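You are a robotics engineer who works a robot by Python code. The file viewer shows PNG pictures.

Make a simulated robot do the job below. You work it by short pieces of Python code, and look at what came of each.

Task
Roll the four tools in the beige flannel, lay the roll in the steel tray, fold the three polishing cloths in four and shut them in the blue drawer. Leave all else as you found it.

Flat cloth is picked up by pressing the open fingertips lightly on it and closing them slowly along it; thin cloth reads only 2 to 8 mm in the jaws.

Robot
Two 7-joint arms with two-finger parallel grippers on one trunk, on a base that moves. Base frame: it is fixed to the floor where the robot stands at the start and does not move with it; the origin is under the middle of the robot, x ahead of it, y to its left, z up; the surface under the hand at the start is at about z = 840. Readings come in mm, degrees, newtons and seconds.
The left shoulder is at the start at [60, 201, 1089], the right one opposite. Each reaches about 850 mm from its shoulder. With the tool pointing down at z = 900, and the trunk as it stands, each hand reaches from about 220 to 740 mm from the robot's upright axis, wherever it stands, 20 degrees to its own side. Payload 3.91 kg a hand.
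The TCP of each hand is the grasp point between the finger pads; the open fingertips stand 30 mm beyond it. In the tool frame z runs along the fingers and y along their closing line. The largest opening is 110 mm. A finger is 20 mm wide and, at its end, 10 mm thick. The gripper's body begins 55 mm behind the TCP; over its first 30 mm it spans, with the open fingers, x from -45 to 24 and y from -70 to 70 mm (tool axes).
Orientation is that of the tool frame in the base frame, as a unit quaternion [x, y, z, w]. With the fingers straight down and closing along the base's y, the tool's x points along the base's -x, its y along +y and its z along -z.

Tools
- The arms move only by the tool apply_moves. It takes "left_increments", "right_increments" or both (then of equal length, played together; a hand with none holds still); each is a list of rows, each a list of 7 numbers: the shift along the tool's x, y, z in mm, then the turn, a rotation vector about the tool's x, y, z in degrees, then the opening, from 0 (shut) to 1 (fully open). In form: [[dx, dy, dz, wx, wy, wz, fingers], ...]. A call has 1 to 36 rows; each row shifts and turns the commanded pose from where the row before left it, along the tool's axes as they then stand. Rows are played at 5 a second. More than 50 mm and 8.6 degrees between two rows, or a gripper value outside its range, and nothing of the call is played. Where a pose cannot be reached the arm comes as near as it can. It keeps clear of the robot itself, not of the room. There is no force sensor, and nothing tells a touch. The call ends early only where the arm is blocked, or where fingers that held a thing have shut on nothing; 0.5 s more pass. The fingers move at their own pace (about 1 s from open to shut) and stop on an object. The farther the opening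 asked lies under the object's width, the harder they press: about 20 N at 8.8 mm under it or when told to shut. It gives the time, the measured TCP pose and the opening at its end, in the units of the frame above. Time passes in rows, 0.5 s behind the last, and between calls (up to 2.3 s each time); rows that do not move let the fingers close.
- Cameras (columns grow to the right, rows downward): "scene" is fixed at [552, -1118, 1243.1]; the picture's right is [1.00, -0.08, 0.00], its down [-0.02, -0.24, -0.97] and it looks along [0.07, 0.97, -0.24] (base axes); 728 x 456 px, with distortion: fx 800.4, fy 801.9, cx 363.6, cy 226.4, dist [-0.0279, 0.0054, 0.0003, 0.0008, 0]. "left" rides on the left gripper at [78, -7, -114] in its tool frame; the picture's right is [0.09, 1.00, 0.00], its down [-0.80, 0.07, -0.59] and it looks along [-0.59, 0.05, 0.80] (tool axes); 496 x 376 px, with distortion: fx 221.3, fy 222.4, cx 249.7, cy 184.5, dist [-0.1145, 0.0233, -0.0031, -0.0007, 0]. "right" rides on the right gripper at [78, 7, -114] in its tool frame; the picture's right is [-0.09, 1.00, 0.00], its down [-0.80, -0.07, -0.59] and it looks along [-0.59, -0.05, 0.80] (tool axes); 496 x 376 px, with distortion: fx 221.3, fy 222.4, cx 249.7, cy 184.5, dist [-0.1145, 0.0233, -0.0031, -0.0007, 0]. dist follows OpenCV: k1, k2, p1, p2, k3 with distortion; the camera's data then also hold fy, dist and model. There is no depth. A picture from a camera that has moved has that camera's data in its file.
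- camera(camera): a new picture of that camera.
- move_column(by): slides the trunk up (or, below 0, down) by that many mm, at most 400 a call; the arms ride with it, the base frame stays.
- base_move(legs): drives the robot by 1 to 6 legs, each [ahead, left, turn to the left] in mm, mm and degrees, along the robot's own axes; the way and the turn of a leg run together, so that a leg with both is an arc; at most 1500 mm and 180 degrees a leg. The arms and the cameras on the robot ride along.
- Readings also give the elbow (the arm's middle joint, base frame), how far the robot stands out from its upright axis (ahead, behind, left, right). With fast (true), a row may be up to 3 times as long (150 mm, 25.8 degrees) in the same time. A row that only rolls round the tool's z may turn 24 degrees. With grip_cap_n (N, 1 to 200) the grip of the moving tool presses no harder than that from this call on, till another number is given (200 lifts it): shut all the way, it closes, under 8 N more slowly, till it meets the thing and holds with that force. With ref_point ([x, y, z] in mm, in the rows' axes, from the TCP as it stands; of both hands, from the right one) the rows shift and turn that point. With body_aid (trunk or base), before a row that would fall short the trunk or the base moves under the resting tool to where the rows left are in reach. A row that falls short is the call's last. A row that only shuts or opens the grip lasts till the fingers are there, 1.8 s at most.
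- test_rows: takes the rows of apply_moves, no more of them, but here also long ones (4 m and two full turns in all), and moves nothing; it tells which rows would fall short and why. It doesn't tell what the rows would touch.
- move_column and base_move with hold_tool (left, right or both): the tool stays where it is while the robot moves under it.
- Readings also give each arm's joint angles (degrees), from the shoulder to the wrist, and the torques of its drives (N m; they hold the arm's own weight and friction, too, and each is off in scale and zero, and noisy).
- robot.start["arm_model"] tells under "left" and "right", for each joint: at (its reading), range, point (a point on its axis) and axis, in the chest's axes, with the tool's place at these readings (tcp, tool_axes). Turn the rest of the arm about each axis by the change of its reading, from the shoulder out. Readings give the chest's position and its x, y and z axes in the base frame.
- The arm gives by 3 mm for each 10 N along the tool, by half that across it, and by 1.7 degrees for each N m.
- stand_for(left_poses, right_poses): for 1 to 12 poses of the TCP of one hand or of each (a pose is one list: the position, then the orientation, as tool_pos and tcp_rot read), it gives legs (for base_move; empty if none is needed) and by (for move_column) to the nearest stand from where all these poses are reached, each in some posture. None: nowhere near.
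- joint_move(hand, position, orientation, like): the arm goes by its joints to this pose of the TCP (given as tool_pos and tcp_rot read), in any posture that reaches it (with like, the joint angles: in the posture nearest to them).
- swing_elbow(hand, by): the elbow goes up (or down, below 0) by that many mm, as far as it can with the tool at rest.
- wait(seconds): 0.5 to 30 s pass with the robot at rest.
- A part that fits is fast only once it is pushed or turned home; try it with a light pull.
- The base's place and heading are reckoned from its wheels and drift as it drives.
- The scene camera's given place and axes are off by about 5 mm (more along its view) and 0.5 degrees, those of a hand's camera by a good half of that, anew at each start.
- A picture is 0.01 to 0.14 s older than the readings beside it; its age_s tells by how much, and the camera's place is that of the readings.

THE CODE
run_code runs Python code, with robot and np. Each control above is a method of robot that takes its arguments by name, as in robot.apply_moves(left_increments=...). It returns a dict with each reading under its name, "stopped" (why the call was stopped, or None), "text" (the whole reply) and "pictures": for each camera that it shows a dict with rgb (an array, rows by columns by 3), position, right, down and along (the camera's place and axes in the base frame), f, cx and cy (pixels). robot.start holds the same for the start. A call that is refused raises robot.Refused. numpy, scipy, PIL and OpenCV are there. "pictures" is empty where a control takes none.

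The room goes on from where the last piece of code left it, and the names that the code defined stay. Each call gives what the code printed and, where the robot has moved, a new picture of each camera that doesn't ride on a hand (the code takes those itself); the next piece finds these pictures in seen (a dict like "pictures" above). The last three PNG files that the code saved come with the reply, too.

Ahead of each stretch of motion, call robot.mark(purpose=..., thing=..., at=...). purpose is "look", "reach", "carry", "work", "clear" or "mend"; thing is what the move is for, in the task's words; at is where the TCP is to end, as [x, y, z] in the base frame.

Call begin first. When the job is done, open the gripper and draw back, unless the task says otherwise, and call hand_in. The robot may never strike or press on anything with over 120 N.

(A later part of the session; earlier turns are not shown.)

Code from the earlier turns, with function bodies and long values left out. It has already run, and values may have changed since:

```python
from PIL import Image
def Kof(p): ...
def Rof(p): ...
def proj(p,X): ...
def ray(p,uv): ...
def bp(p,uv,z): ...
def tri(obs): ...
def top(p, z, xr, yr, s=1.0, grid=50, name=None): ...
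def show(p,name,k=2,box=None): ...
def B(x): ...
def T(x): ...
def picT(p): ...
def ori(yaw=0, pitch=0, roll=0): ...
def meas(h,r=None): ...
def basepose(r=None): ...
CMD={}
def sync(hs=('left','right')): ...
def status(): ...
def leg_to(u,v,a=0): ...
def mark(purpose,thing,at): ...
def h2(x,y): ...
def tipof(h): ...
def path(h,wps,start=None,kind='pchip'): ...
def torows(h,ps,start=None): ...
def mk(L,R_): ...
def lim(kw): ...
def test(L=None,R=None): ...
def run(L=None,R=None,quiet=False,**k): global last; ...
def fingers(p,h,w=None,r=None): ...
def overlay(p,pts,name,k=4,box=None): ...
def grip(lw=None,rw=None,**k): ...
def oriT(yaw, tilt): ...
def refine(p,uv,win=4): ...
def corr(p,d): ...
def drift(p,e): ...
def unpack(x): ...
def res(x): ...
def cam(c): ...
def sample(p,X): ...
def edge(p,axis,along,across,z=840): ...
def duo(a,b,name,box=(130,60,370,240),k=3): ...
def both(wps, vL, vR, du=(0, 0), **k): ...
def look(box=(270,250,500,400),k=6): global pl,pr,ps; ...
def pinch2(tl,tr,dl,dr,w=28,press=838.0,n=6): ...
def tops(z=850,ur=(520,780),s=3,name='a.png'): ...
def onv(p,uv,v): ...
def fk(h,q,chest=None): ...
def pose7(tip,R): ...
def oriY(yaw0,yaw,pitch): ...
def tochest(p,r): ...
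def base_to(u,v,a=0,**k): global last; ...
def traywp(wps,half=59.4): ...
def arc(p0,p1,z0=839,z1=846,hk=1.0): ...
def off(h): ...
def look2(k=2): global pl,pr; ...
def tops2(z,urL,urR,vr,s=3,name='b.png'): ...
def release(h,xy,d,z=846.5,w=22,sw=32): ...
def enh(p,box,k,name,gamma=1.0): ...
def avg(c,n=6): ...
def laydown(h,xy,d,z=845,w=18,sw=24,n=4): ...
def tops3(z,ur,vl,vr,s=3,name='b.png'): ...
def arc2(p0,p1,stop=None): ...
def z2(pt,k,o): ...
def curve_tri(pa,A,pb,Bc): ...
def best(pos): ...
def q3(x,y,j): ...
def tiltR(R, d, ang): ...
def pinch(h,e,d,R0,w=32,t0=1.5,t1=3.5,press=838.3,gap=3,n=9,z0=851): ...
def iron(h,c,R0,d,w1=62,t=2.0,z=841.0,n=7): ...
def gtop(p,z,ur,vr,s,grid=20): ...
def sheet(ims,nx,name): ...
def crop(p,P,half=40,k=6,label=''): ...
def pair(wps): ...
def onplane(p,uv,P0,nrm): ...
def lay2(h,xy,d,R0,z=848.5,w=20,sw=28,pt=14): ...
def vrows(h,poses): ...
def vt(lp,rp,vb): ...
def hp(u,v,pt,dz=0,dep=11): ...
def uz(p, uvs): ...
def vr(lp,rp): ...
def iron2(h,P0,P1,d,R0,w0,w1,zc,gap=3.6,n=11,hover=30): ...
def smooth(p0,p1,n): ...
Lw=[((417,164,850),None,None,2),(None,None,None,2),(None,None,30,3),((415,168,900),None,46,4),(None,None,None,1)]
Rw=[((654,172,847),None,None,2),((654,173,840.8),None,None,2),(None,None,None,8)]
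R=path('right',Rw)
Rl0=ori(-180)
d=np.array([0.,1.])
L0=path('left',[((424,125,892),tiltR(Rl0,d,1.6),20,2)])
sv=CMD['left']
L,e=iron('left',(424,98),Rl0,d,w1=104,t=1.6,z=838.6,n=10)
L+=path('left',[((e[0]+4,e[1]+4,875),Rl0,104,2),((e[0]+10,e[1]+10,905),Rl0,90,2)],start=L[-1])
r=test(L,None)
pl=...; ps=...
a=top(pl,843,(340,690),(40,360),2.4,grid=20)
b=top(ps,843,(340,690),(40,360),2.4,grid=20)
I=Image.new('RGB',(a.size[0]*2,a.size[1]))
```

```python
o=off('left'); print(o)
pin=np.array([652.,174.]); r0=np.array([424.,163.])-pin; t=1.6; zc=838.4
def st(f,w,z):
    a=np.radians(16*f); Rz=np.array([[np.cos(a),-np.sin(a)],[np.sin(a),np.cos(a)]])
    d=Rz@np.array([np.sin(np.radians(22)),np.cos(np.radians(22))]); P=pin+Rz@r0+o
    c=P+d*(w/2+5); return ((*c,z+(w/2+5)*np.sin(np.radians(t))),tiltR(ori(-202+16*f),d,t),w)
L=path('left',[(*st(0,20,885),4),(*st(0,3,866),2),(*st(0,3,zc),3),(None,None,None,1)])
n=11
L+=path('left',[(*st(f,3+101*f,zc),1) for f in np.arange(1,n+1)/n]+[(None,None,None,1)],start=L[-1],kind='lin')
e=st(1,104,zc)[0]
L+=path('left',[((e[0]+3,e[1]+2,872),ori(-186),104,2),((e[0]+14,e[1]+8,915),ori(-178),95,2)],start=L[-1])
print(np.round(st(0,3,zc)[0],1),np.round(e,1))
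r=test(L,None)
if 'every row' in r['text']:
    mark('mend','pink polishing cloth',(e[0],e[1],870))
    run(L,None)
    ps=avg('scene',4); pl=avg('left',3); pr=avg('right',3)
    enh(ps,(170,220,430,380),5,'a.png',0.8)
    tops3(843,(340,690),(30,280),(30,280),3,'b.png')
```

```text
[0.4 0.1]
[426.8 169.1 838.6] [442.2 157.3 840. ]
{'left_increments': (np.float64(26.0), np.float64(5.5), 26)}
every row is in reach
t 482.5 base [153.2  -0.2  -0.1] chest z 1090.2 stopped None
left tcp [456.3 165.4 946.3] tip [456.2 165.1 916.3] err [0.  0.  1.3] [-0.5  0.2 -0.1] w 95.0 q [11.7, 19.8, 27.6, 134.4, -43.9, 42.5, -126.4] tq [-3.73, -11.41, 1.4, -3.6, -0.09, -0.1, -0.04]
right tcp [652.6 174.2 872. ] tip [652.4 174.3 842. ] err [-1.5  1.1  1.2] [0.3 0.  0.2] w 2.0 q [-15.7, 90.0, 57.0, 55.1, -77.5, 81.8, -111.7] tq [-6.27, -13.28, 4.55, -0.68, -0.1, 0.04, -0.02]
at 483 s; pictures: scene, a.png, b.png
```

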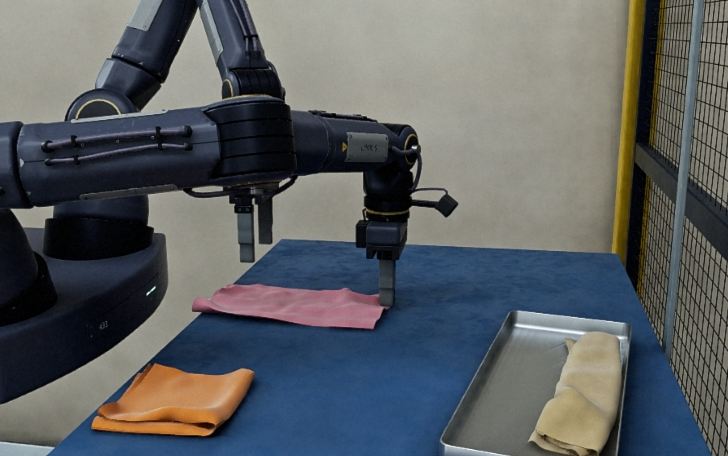

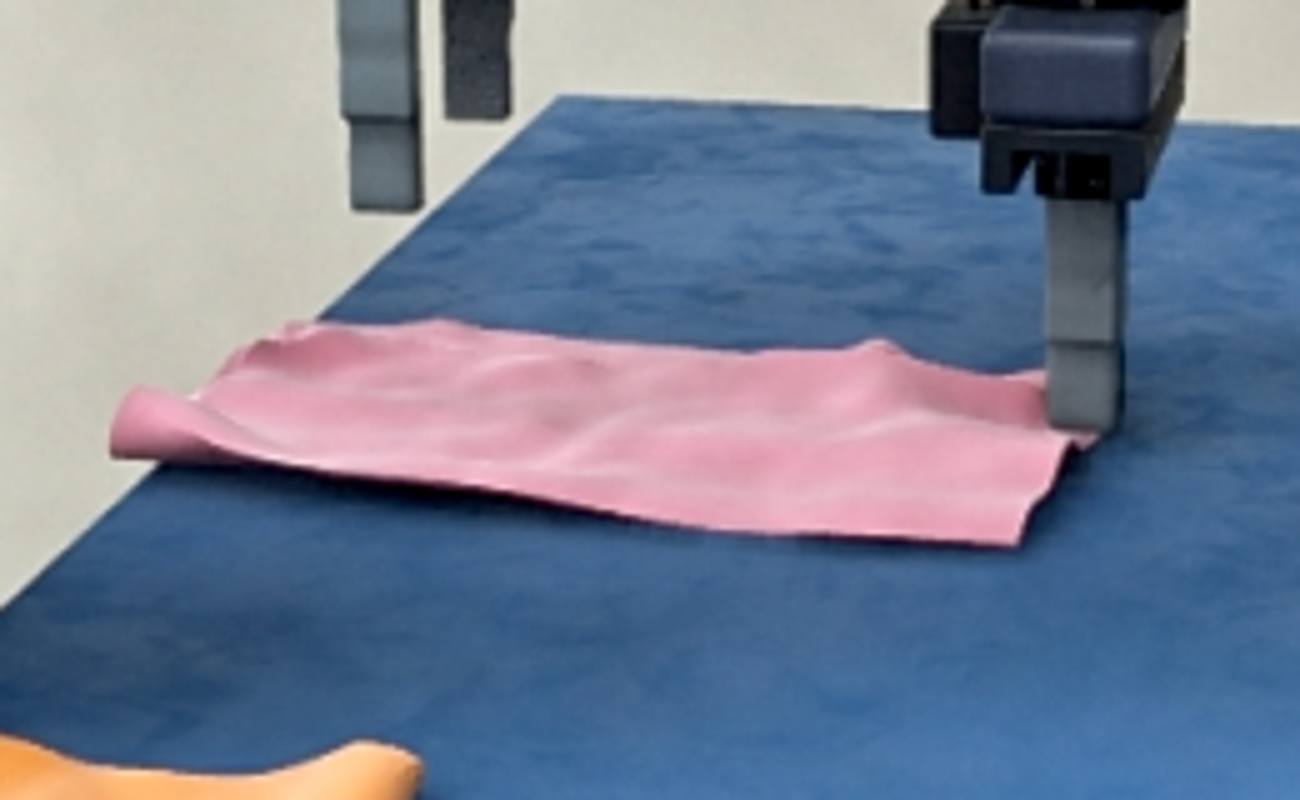

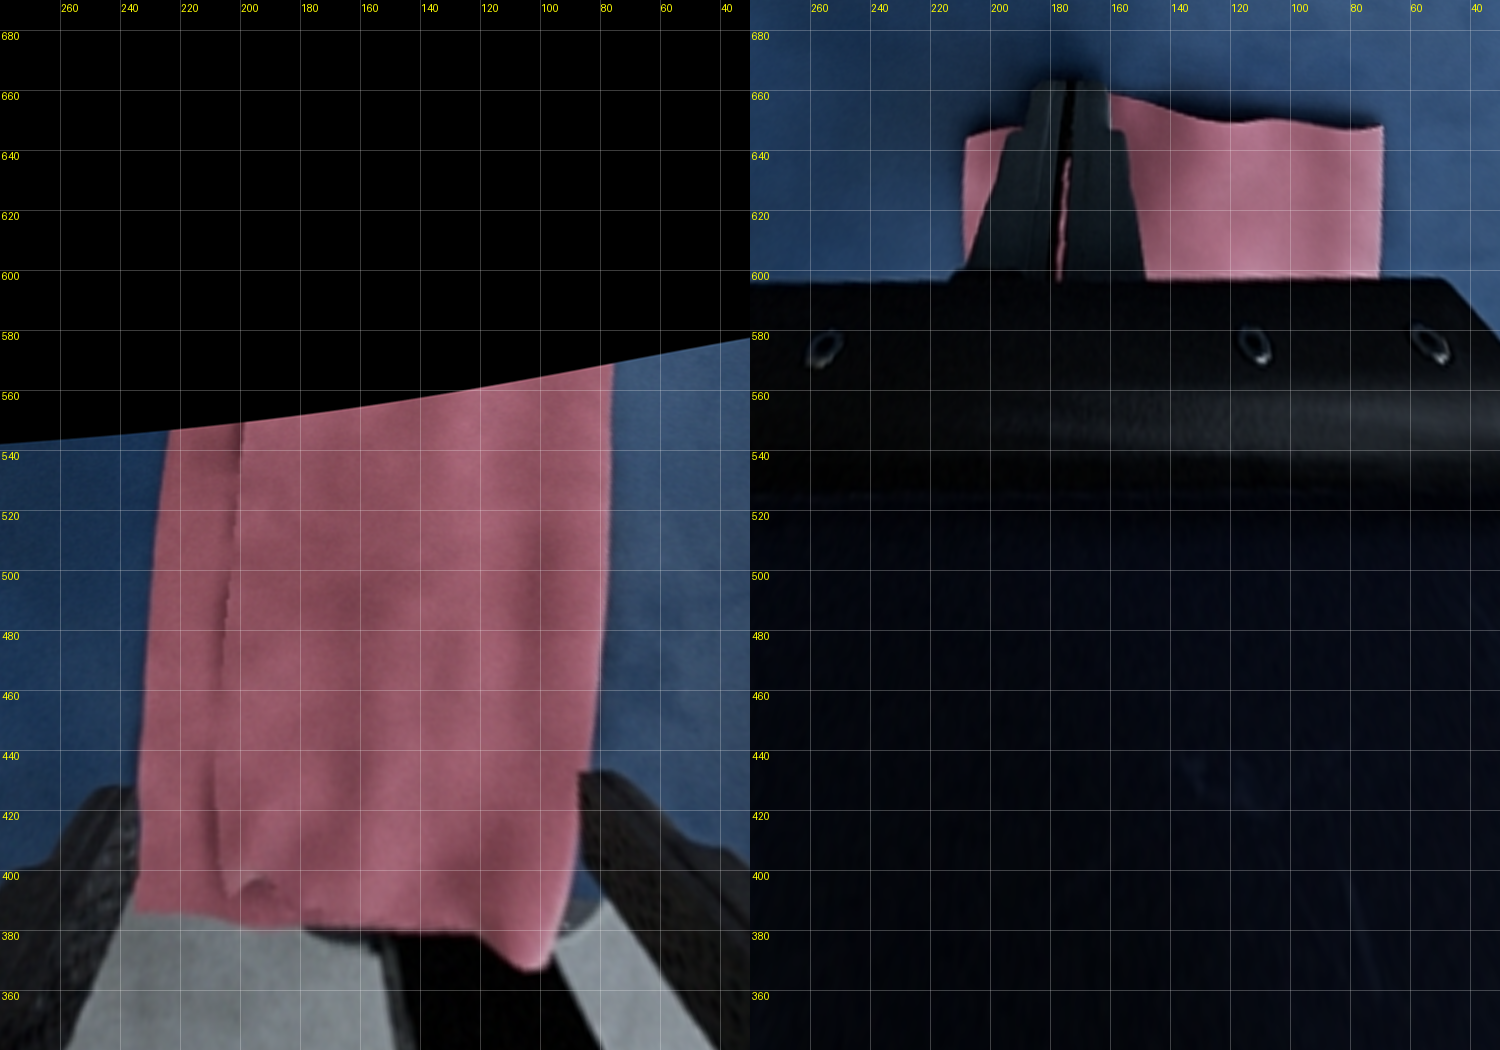

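```python
Rr0=CMD['right'][1]; o=off('right')
Rw=[((654,173,843.5),None,None,1),((654,175,843.5),None,16,3),((654,175,843.5),None,16,1),((654,190,843.5),None,16,3),((654,192,875),None,26,2),
    ((654,150,905),ori(145),30,5),((650,85,890),ori(90),31,7),(None,None,None,1)]
R=path('right',Rw)
Lw=[((480,190,930),ori(-150),60,6),((530,215,935),ori(-115),40,7),((620,215,925),ori(-90),33,6),((648,205,910),None,33,3),(None,None,None,1)]
L=path('left',Lw)
r=test(L,R)
if 'every row' in r['text']:
    mark('reach','pink polishing cloth',(650,85,920))
    run(L,R)
    ps=avg('scene',4); pl=avg('left',3); pr=avg('right',3)
    enh(ps,(170,220,430,380),5,'a.png',0.8)
    tops3(842,(540,700),(110,260),(40,190),5,'b.png')
```

```text
{'left_increments': (np.float64(17.2), np.float64(5.0), 23), 'right_increments': (np.float64(18.1), np.float64(7.9), 23)}
every row is in reach
t 487.5 base [153.2  -0.2  -0.1] chest z 1089.8 stopped None
left tcp [647.9 204.6 939.6] tip [647.8 204.5 909.6] err [-0.1 -0.4 -0.4] [-0.2  0.3  0.1] w 32.0 q [4.9, 38.2, 10.0, 95.4, -33.2, 53.2, -65.1] tq [-5.61, -21.07, 2.03, -4.46, -0.07, -0.09, -0.05]
right tcp [649.5  85.6 920.2] tip [649.6  85.6 890.2] err [-0.5  0.6  0.2] [ 0.  -0.2  0.2] w 29.0 q [-4.7, 75.9, 54.8, 73.5, -71.7, 80.7, -20.5] tq [-6.8, -12.56, 5.88, -1.83, -0.08, 0.24, -0.07]
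at 487 s; pictures: scene, a.png, b.png
```

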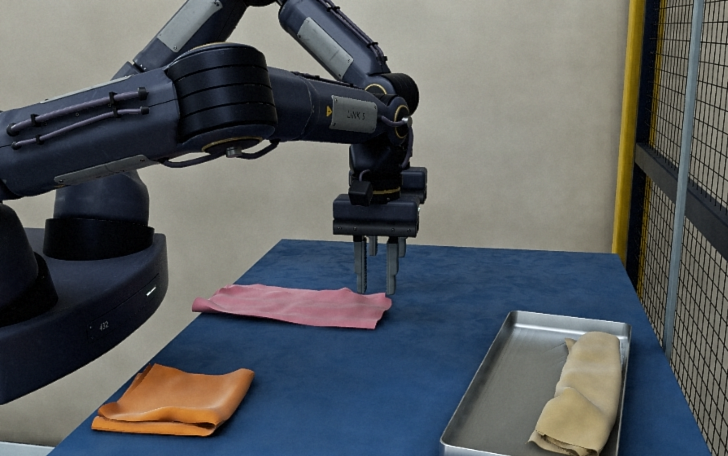

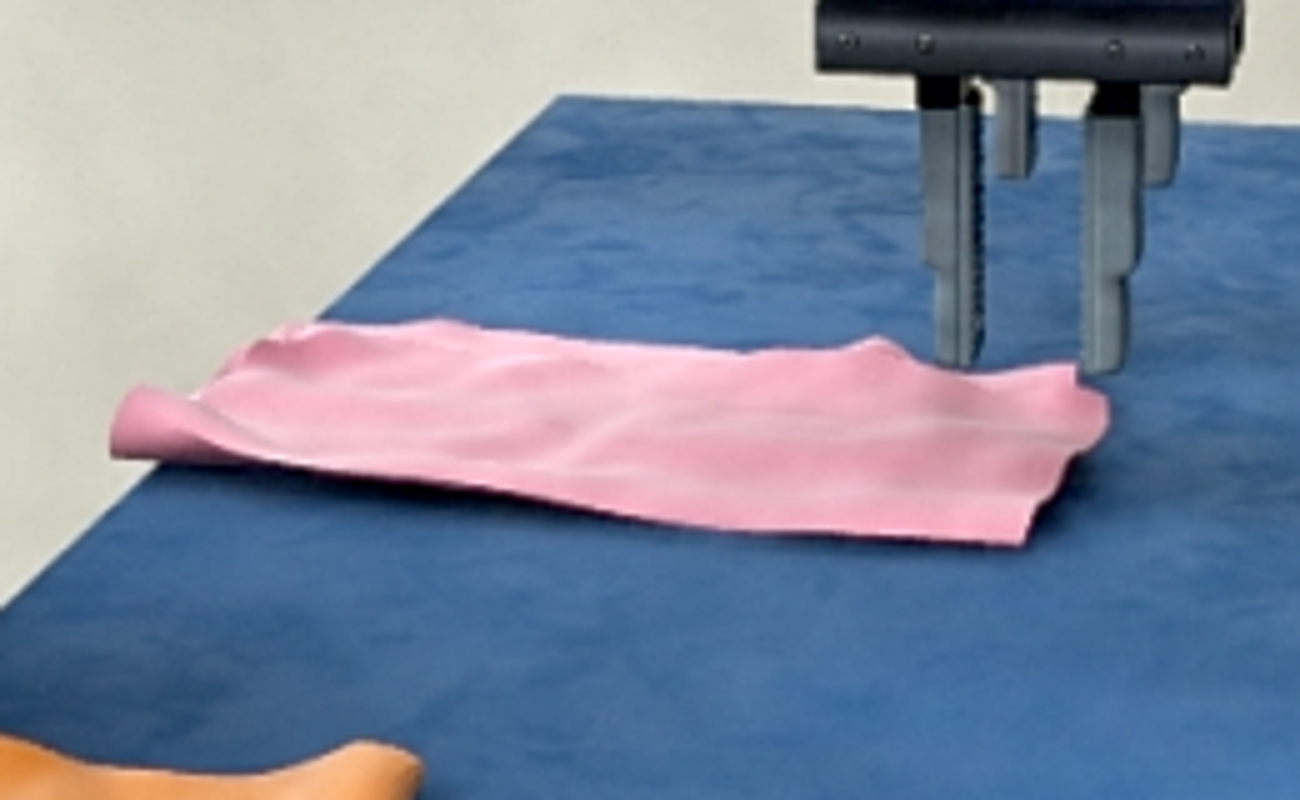

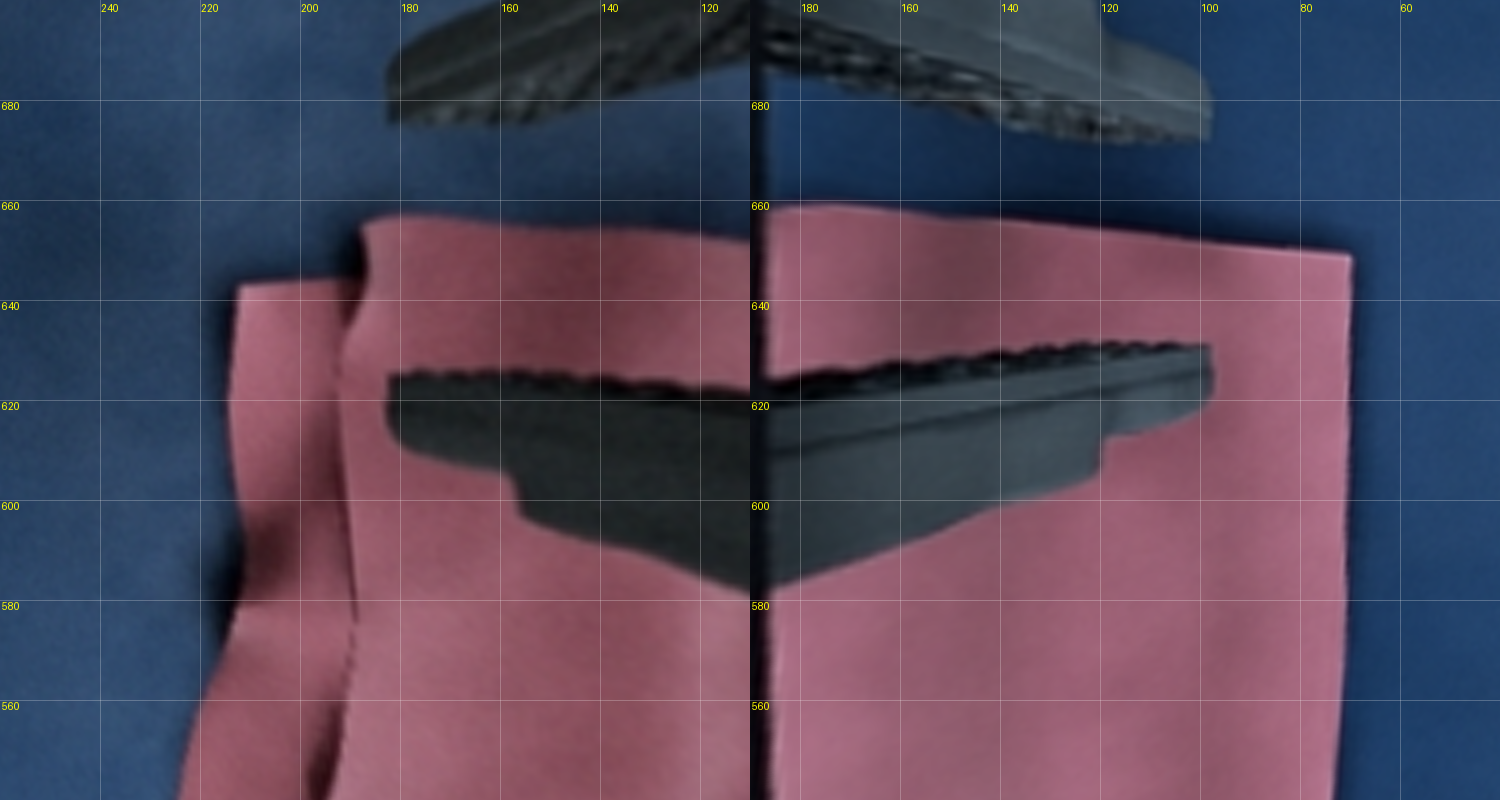

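```python
d=np.array([-1.,0.])
R=pinch('right',(650.5,84),d,ori(90),w=31,t0=2,t1=4,gap=4,z0=856)
e=R[-1][0]+30*R[-1][1][:,2]; print(e)
R+=path('right',[((e[0],e[1],860),ori(90,0,4),0,2),((e[0],e[1]+1,884),ori(90,0,9),0,3),(None,None,None,1)],start=R[-1])
r=test(None,R)
if 'every row' in r['text']:
    mark('reach','pink polishing cloth',(e[0],e[1],870))
    run(None,R)
    ps=avg('scene',4); pl=avg('left',3); pr=avg('right',3)
    enh(ps,(280,240,430,350),8,'a.png',0.8)
    tops3(848,(540,700),(110,260),(40,190),5,'b.png')
```

```text
[624.   83.4 838.7]
{'right_increments': (np.float64(13.4), np.float64(2.8), 24)}
every row is in reach
t 492.6 base [153.2  -0.2  -0.1] chest z 1089.0 stopped None
left tcp [647.8 204.5 939.9] tip [647.7 204.4 909.9] err [-0.2 -0.5 -0.1] [-0.2  0.3  0.1] w 32.0 q [4.9, 38.0, 10.1, 95.4, -33.2, 53.3, -65.1] tq [-5.62, -21.27, 2.13, -5.0, 0.02, 0.13, -0.13]
right tcp [623.2  80.3 913.9] tip [623.1  84.9 884.3] err [-0.8  0.5  0.3] [-0.   0.1  0.2] w 2.5 q [2.9, 73.9, 57.8, 85.1, -72.2, 71.4, -16.9] tq [-6.87, -11.47, 5.93, -1.8, 0.08, 0.02, -0.03]
at 493 s; pictures: scene, a.png, b.png
```

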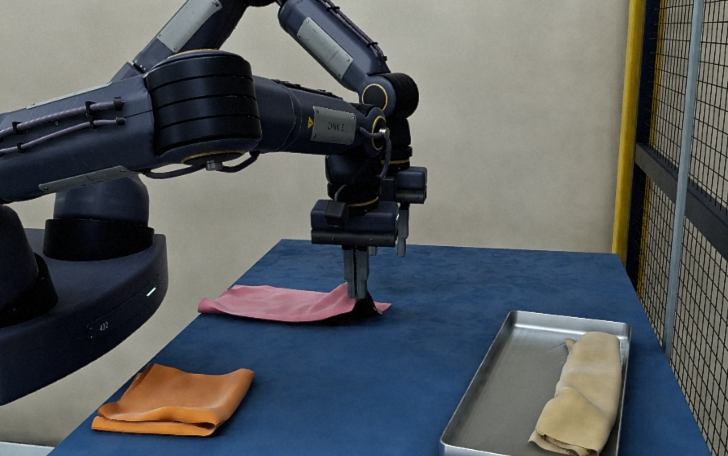

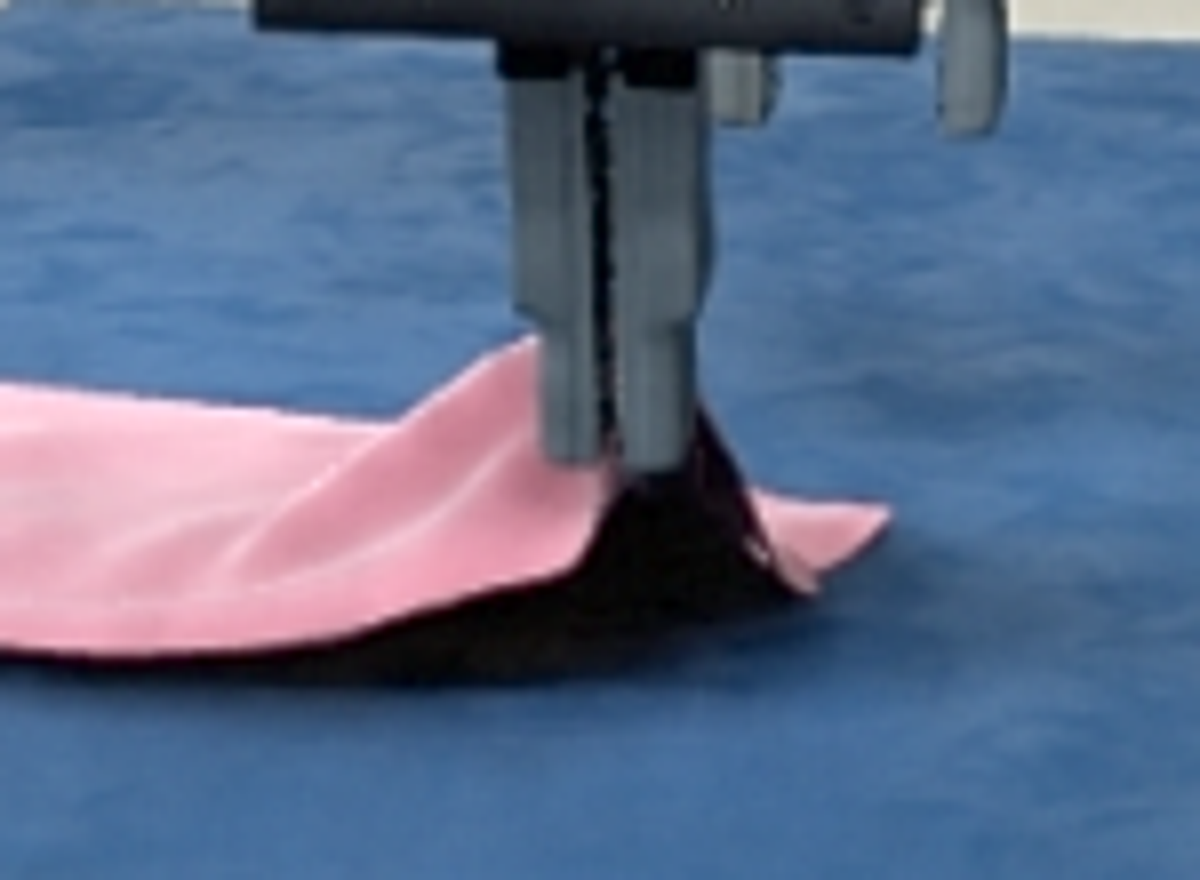

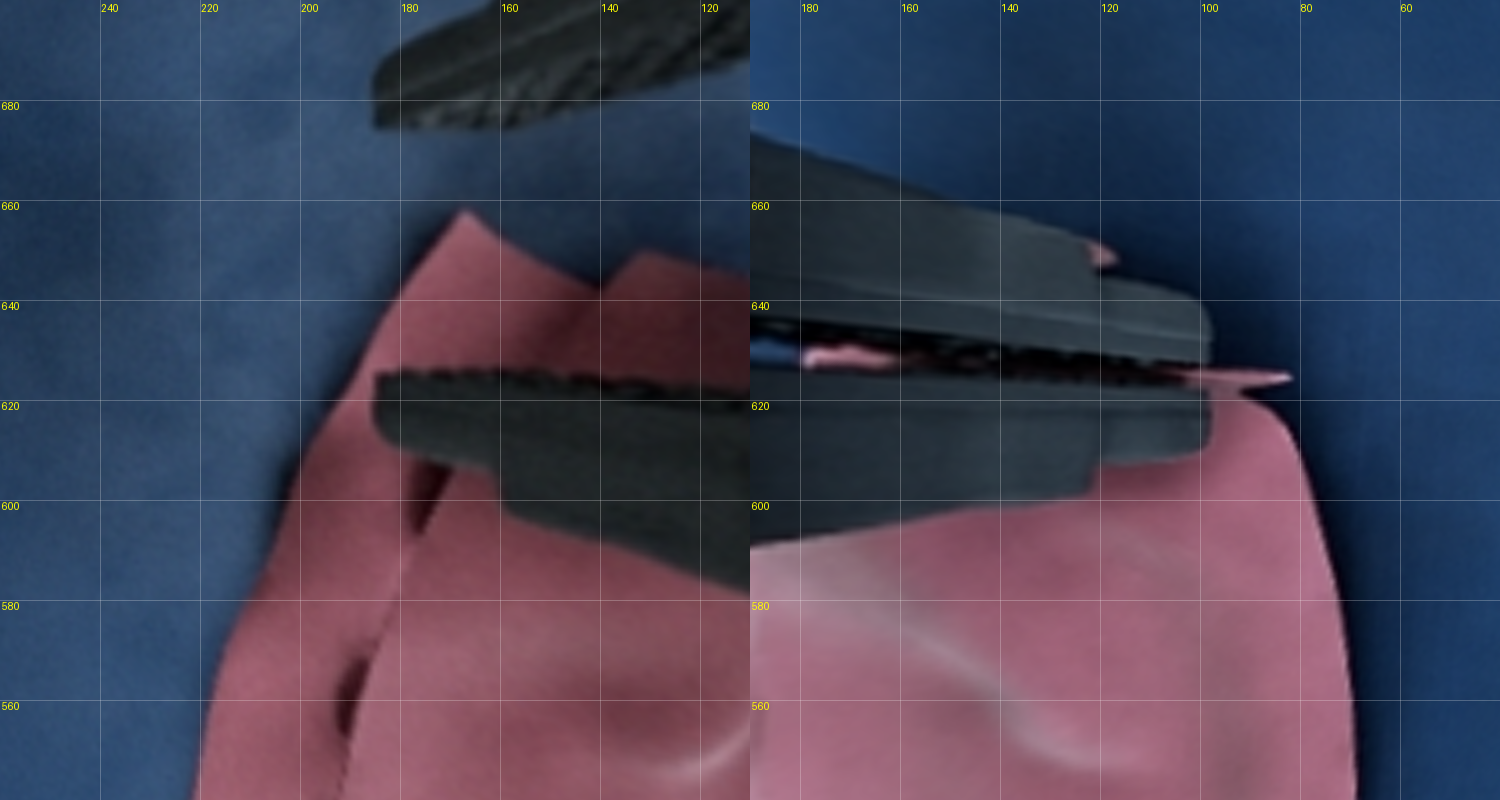

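```python
enh(pl,(130,20,370,260),5,'c.png',0.8)
enh(pr,(130,20,370,260),5,'d.png',0.8)
```

```text
at 493 s; pictures: c.png, d.png
```

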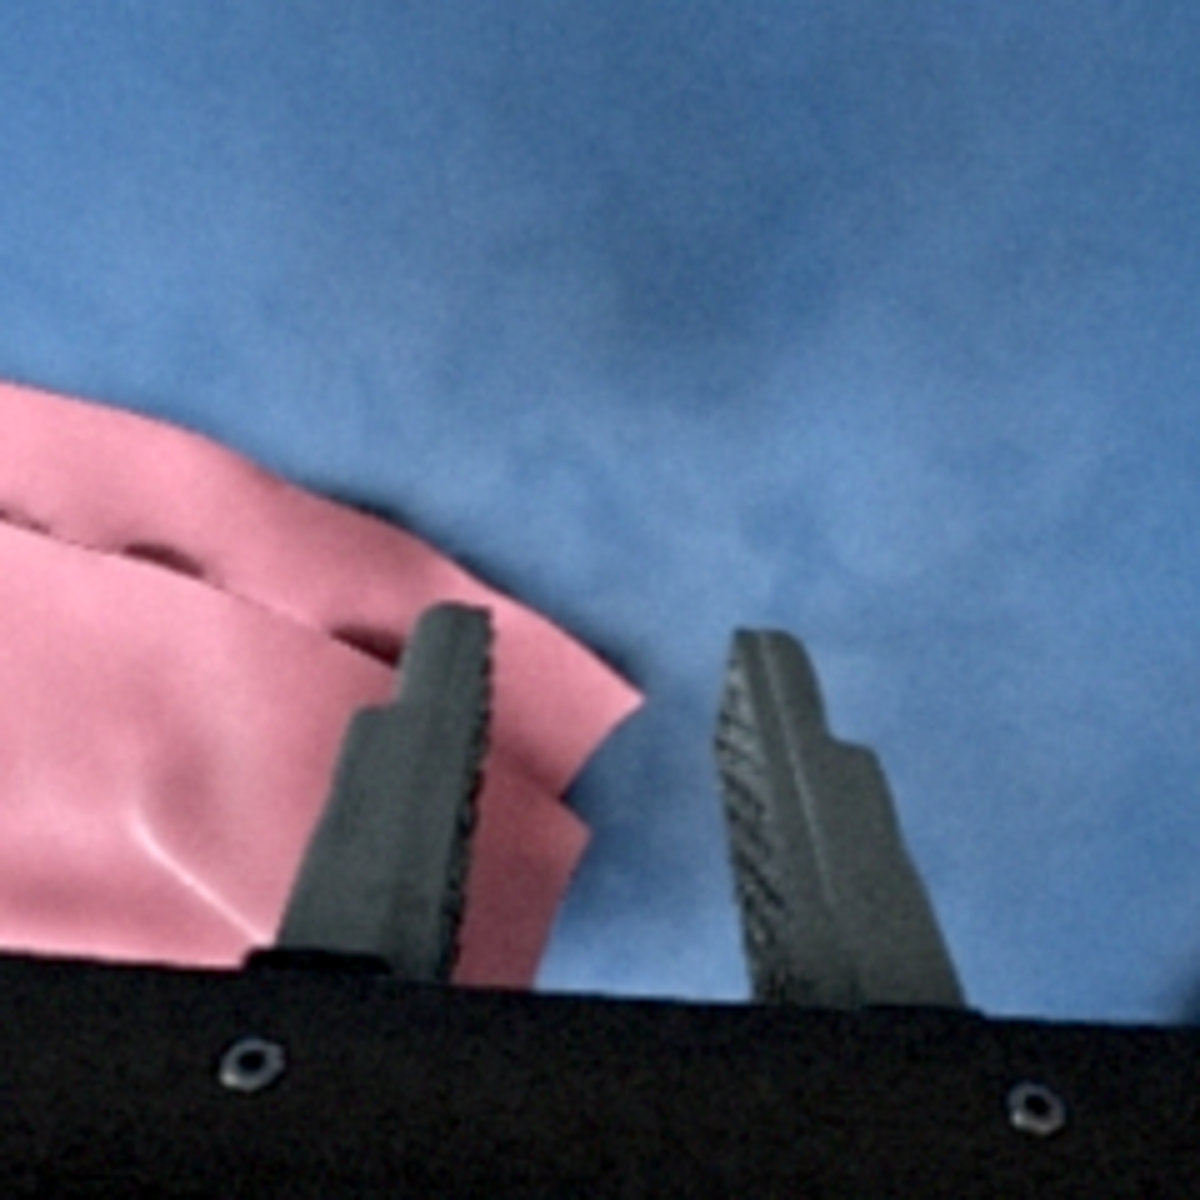

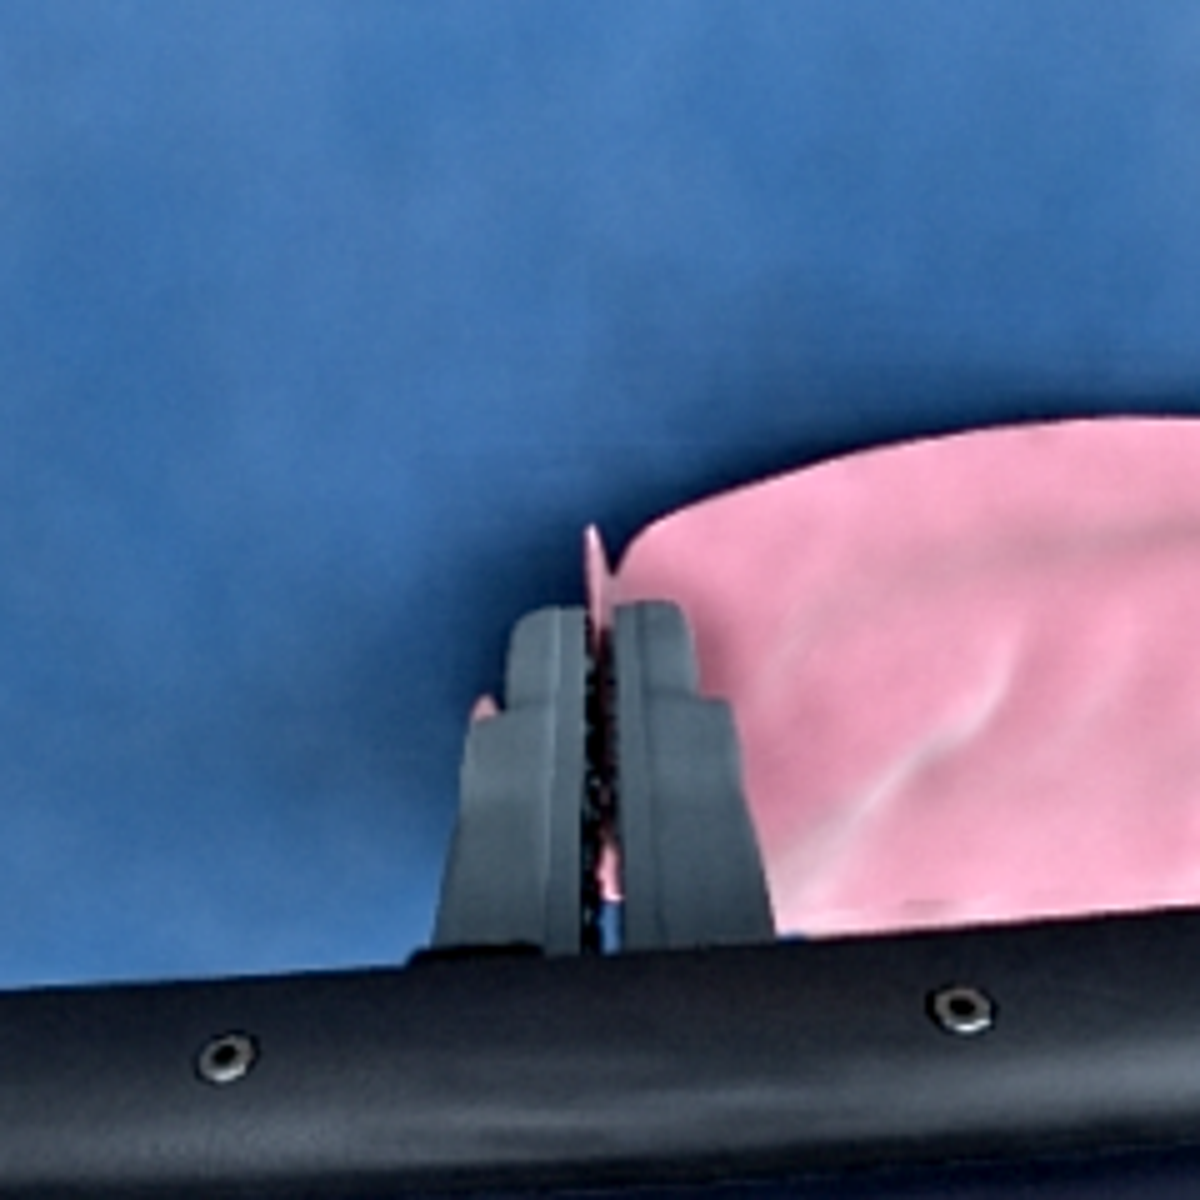

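```python
R=path('right',[((634,84,866),ori(90,-10,9),0,3),((646,80,851),ori(90,-22,9),0,3),(None,None,None,2)])
L=path('left',[((650,195,895),ori(-90),36,6),(None,None,None,2)])
r=test(L,R)
if 'every row' in r['text']:
    mark('reach','pink polishing cloth',(650,195,925))
    run(L,R)
    ps=avg('scene',4); pl=avg('left',3); pr=avg('right',3)
    enh(ps,(280,240,430,350),8,'a.png',0.8)
    tops3(843,(540,700),(110,260),(40,190),5,'b.png')
```

```text
{'left_increments': (np.float64(5.0), np.float64(0.0), 8), 'right_increments': (np.float64(9.8), np.float64(4.0), 8)}
every row is in reach
t 494.3 base [153.2  -0.2  -0.1] chest z 1089.0 stopped None
left tcp [650.  194.9 925. ] tip [649.8 194.8 895. ] err [ 0.  -0.1 -0. ] [-0.2  0.5  0.1] w 35.0 q [4.0, 40.3, 9.5, 95.3, -34.0, 51.6, -63.4] tq [-5.75, -21.11, 2.15, -4.75, 0.02, 0.04, -0.11]
right tcp [656.3  76.7 879.1] tip [645.1  81.2 851.6] err [-0.9  1.1  0.6] [0.3 0.  0.2] w 2.5 q [-0.4, 86.6, 58.6, 55.9, -57.9, 88.8, -39.6] tq [-6.85, -13.94, 5.27, -0.17, 0.45, 0.18, 0.0]
at 494 s; pictures: scene, a.png, b.png
```

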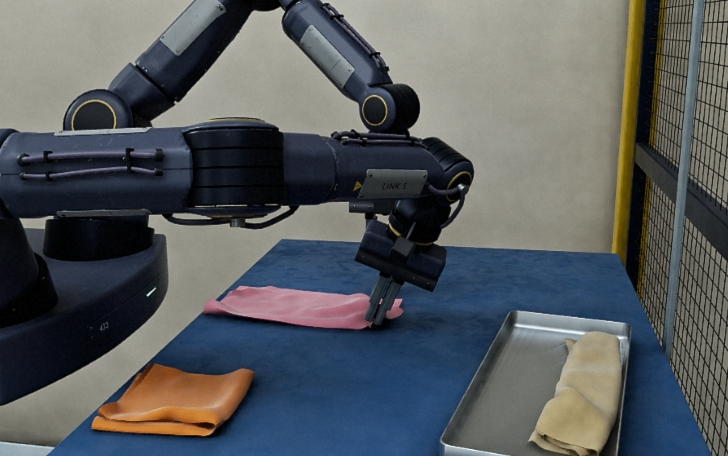

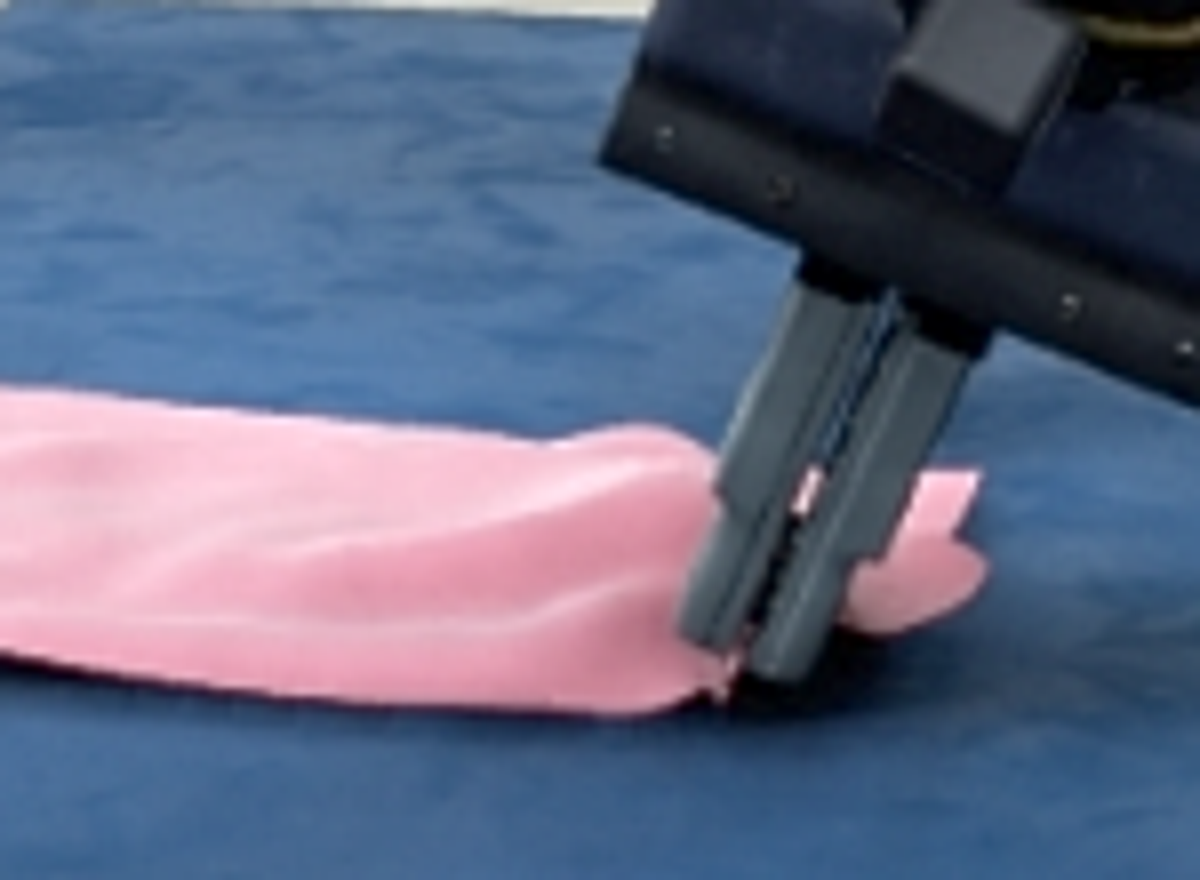

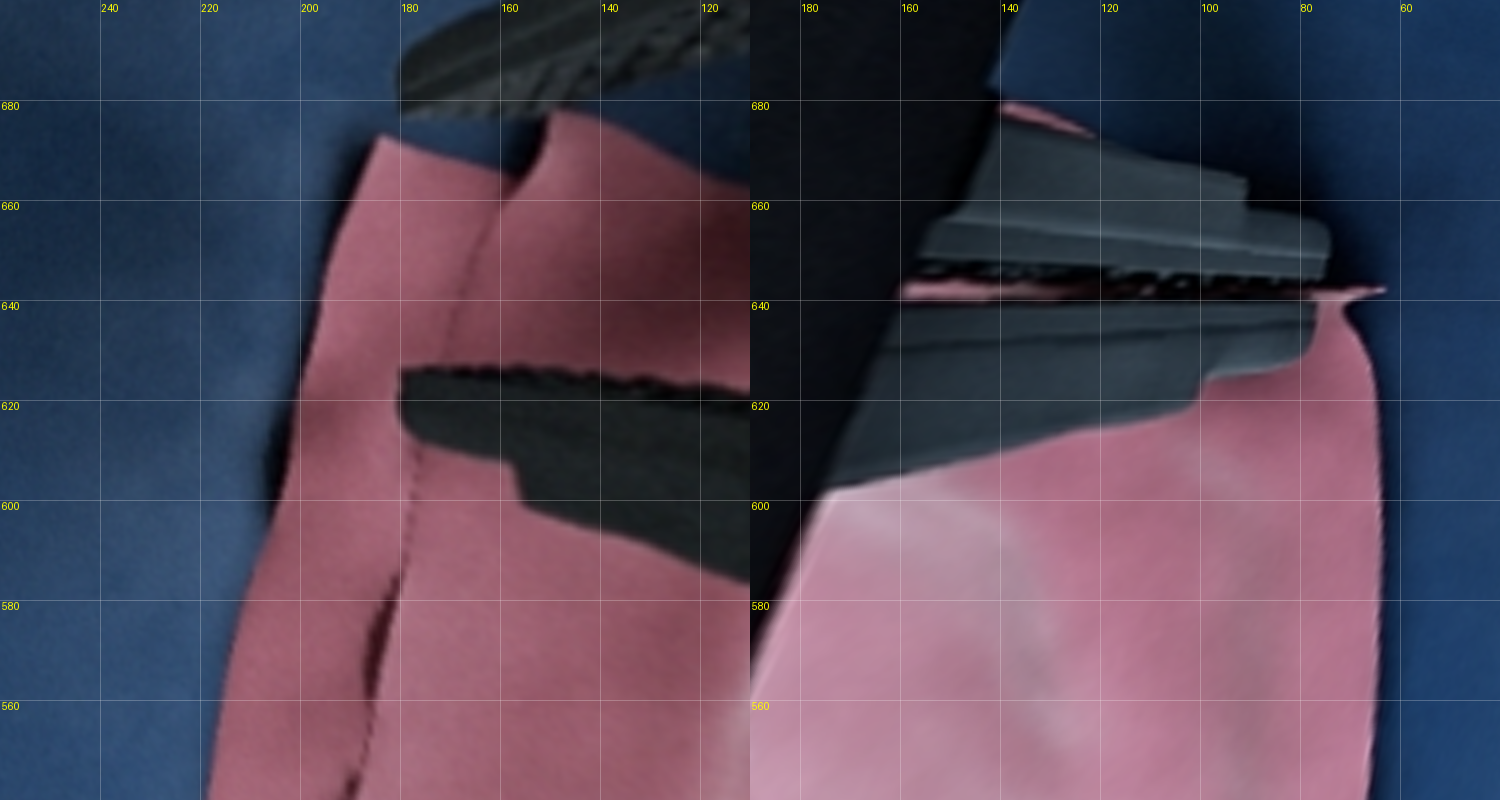

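```python
R=path('right',[((646,80,849),ori(90,-24,16),0,4),(None,None,None,2)])
L=path('left',[((662,170,880),tiltR(ori(-90),d,1.4),40,3),((664,157,864),None,40,2),(None,None,None,1)])
r=test(L,R)
if 'every row' in r['text']:
    mark('reach','pink polishing cloth',(664,157,894))
    run(L,R)
    ps=avg('scene',4); pl=avg('left',3); pr=avg('right',3)
    enh(ps,(300,220,450,350),7,'a.png',0.8)
    tops3(843,(570,720),(90,240),(40,190),5,'b.png')
```

```text
{'left_increments': (np.float64(12.7), np.float64(0.5), 6), 'right_increments': (np.float64(1.3), np.float64(1.8), 6)}
every row is in reach
t 495.7 base [153.2  -0.2  -0.1] chest z 1089.0 stopped None
left tcp [664.7 156.4 894.1] tip [663.9 156.2 864.1] err [-0.  -0.6  0.1] [-0.4  0.2  0.1] w 40.0 q [0.4, 47.9, 9.0, 90.5, -34.3, 51.1, -59.6] tq [-6.42, -22.14, 2.01, -4.68, -0.01, -0.06, -0.08]
right tcp [658.1  73.7 876.1] tip [646.   81.3 849.7] err [-0.1  1.2  0.8] [ 0.3 -0.3  0.1] w 2.5 q [3.4, 87.5, 60.9, 56.9, -55.8, 86.3, -44.0] tq [-7.47, -13.73, 5.43, -0.31, 0.7, 0.33, 0.0]
at 496 s; pictures: scene, a.png, b.png
```

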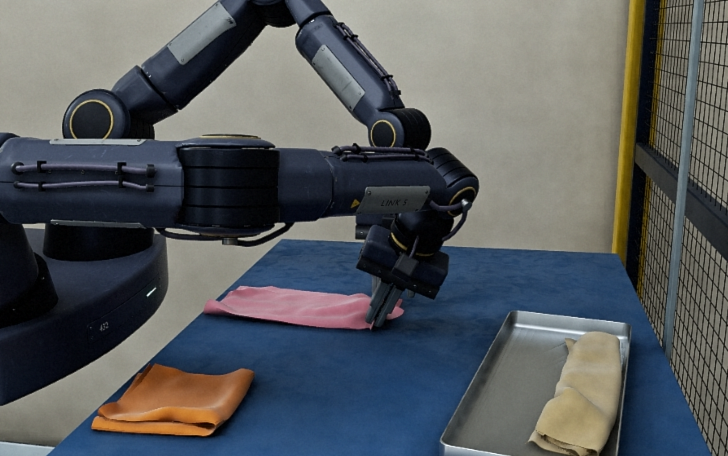

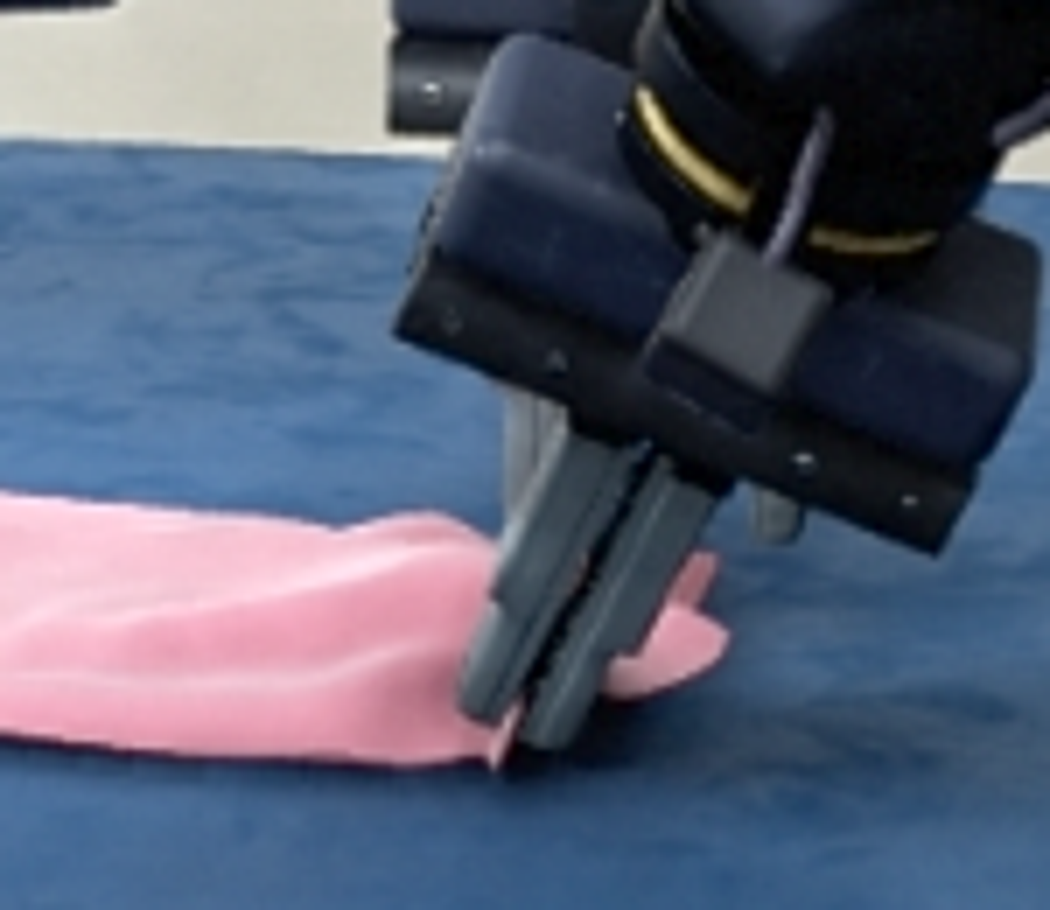

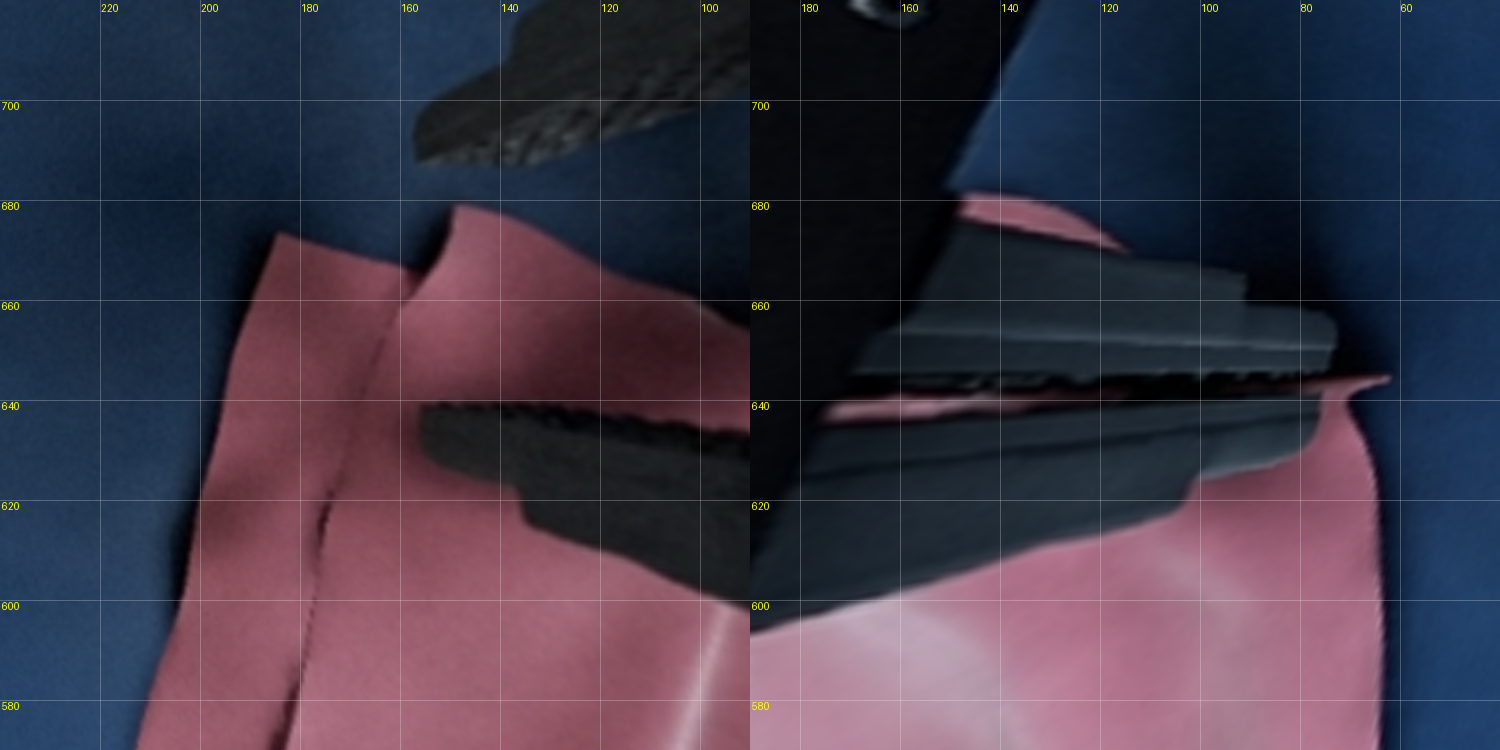

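```python
L=pinch('left',(679.5,152),d,ori(-90),w=40,t0=1.3,t1=3.5,gap=5,z0=852,n=11)[1:]
e=L[-1][0]+30*L[-1][1][:,2]; print(e)
n0=len(L)
L+=path('left',[((e[0]+1,e[1]+4,856),ori(-90,-5,0),0,2),((e[0]+2,e[1]+16,880),ori(-90,-8,0),0,3),(None,None,None,1)],start=L[-1])
R=path('right',[(None,None,None,n0),((646,79,858),ori(90,-20,14),0,2),((646,78,878),ori(90,-10,8),0,3),(None,None,None,1)],kind='lin')
r=test(L,R)
if 'every row' in r['text']:
    mark('reach','pink polishing cloth',(e[0],e[1],870))
    run(L,R)
    ps=avg('scene',4); pl=avg('left',3); pr=avg('right',3)
    enh(ps,(290,220,450,350),7,'a.png',0.7)
    duo(pl,pr,'d.png',box=(130,40,370,260),k=3)
```

```text
[644.5 152.6 838.8]
{'left_increments': (np.float64(11.0), np.float64(1.0), 25), 'right_increments': (np.float64(7.6), np.float64(3.9), 25)}
every row is in reach
t 500.9 base [153.2  -0.2  -0.1] chest z 1089.4 stopped None
left tcp [650.4 168.5 910.5] tip [646.2 168.3 880.8] err [-0.3 -0.1  0.8] [-0.4  0.1  0.1] w 2.2 q [2.9, 47.0, 11.6, 88.4, -31.6, 60.0, -63.0] tq [-5.57, -22.32, 2.1, -4.75, -0.08, 0.42, -0.11]
right tcp [650.6  74.3 907.1] tip [645.3  78.7 877.9] err [-0.7  0.4 -0.2] [ 0.5  0.  -0.1] w 2.5 q [1.7, 79.0, 58.5, 70.4, -64.2, 80.1, -29.5] tq [-6.15, -12.74, 5.92, -1.62, 0.24, 0.48, -0.06]
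at 501 s; pictures: scene, a.png, d.png
```

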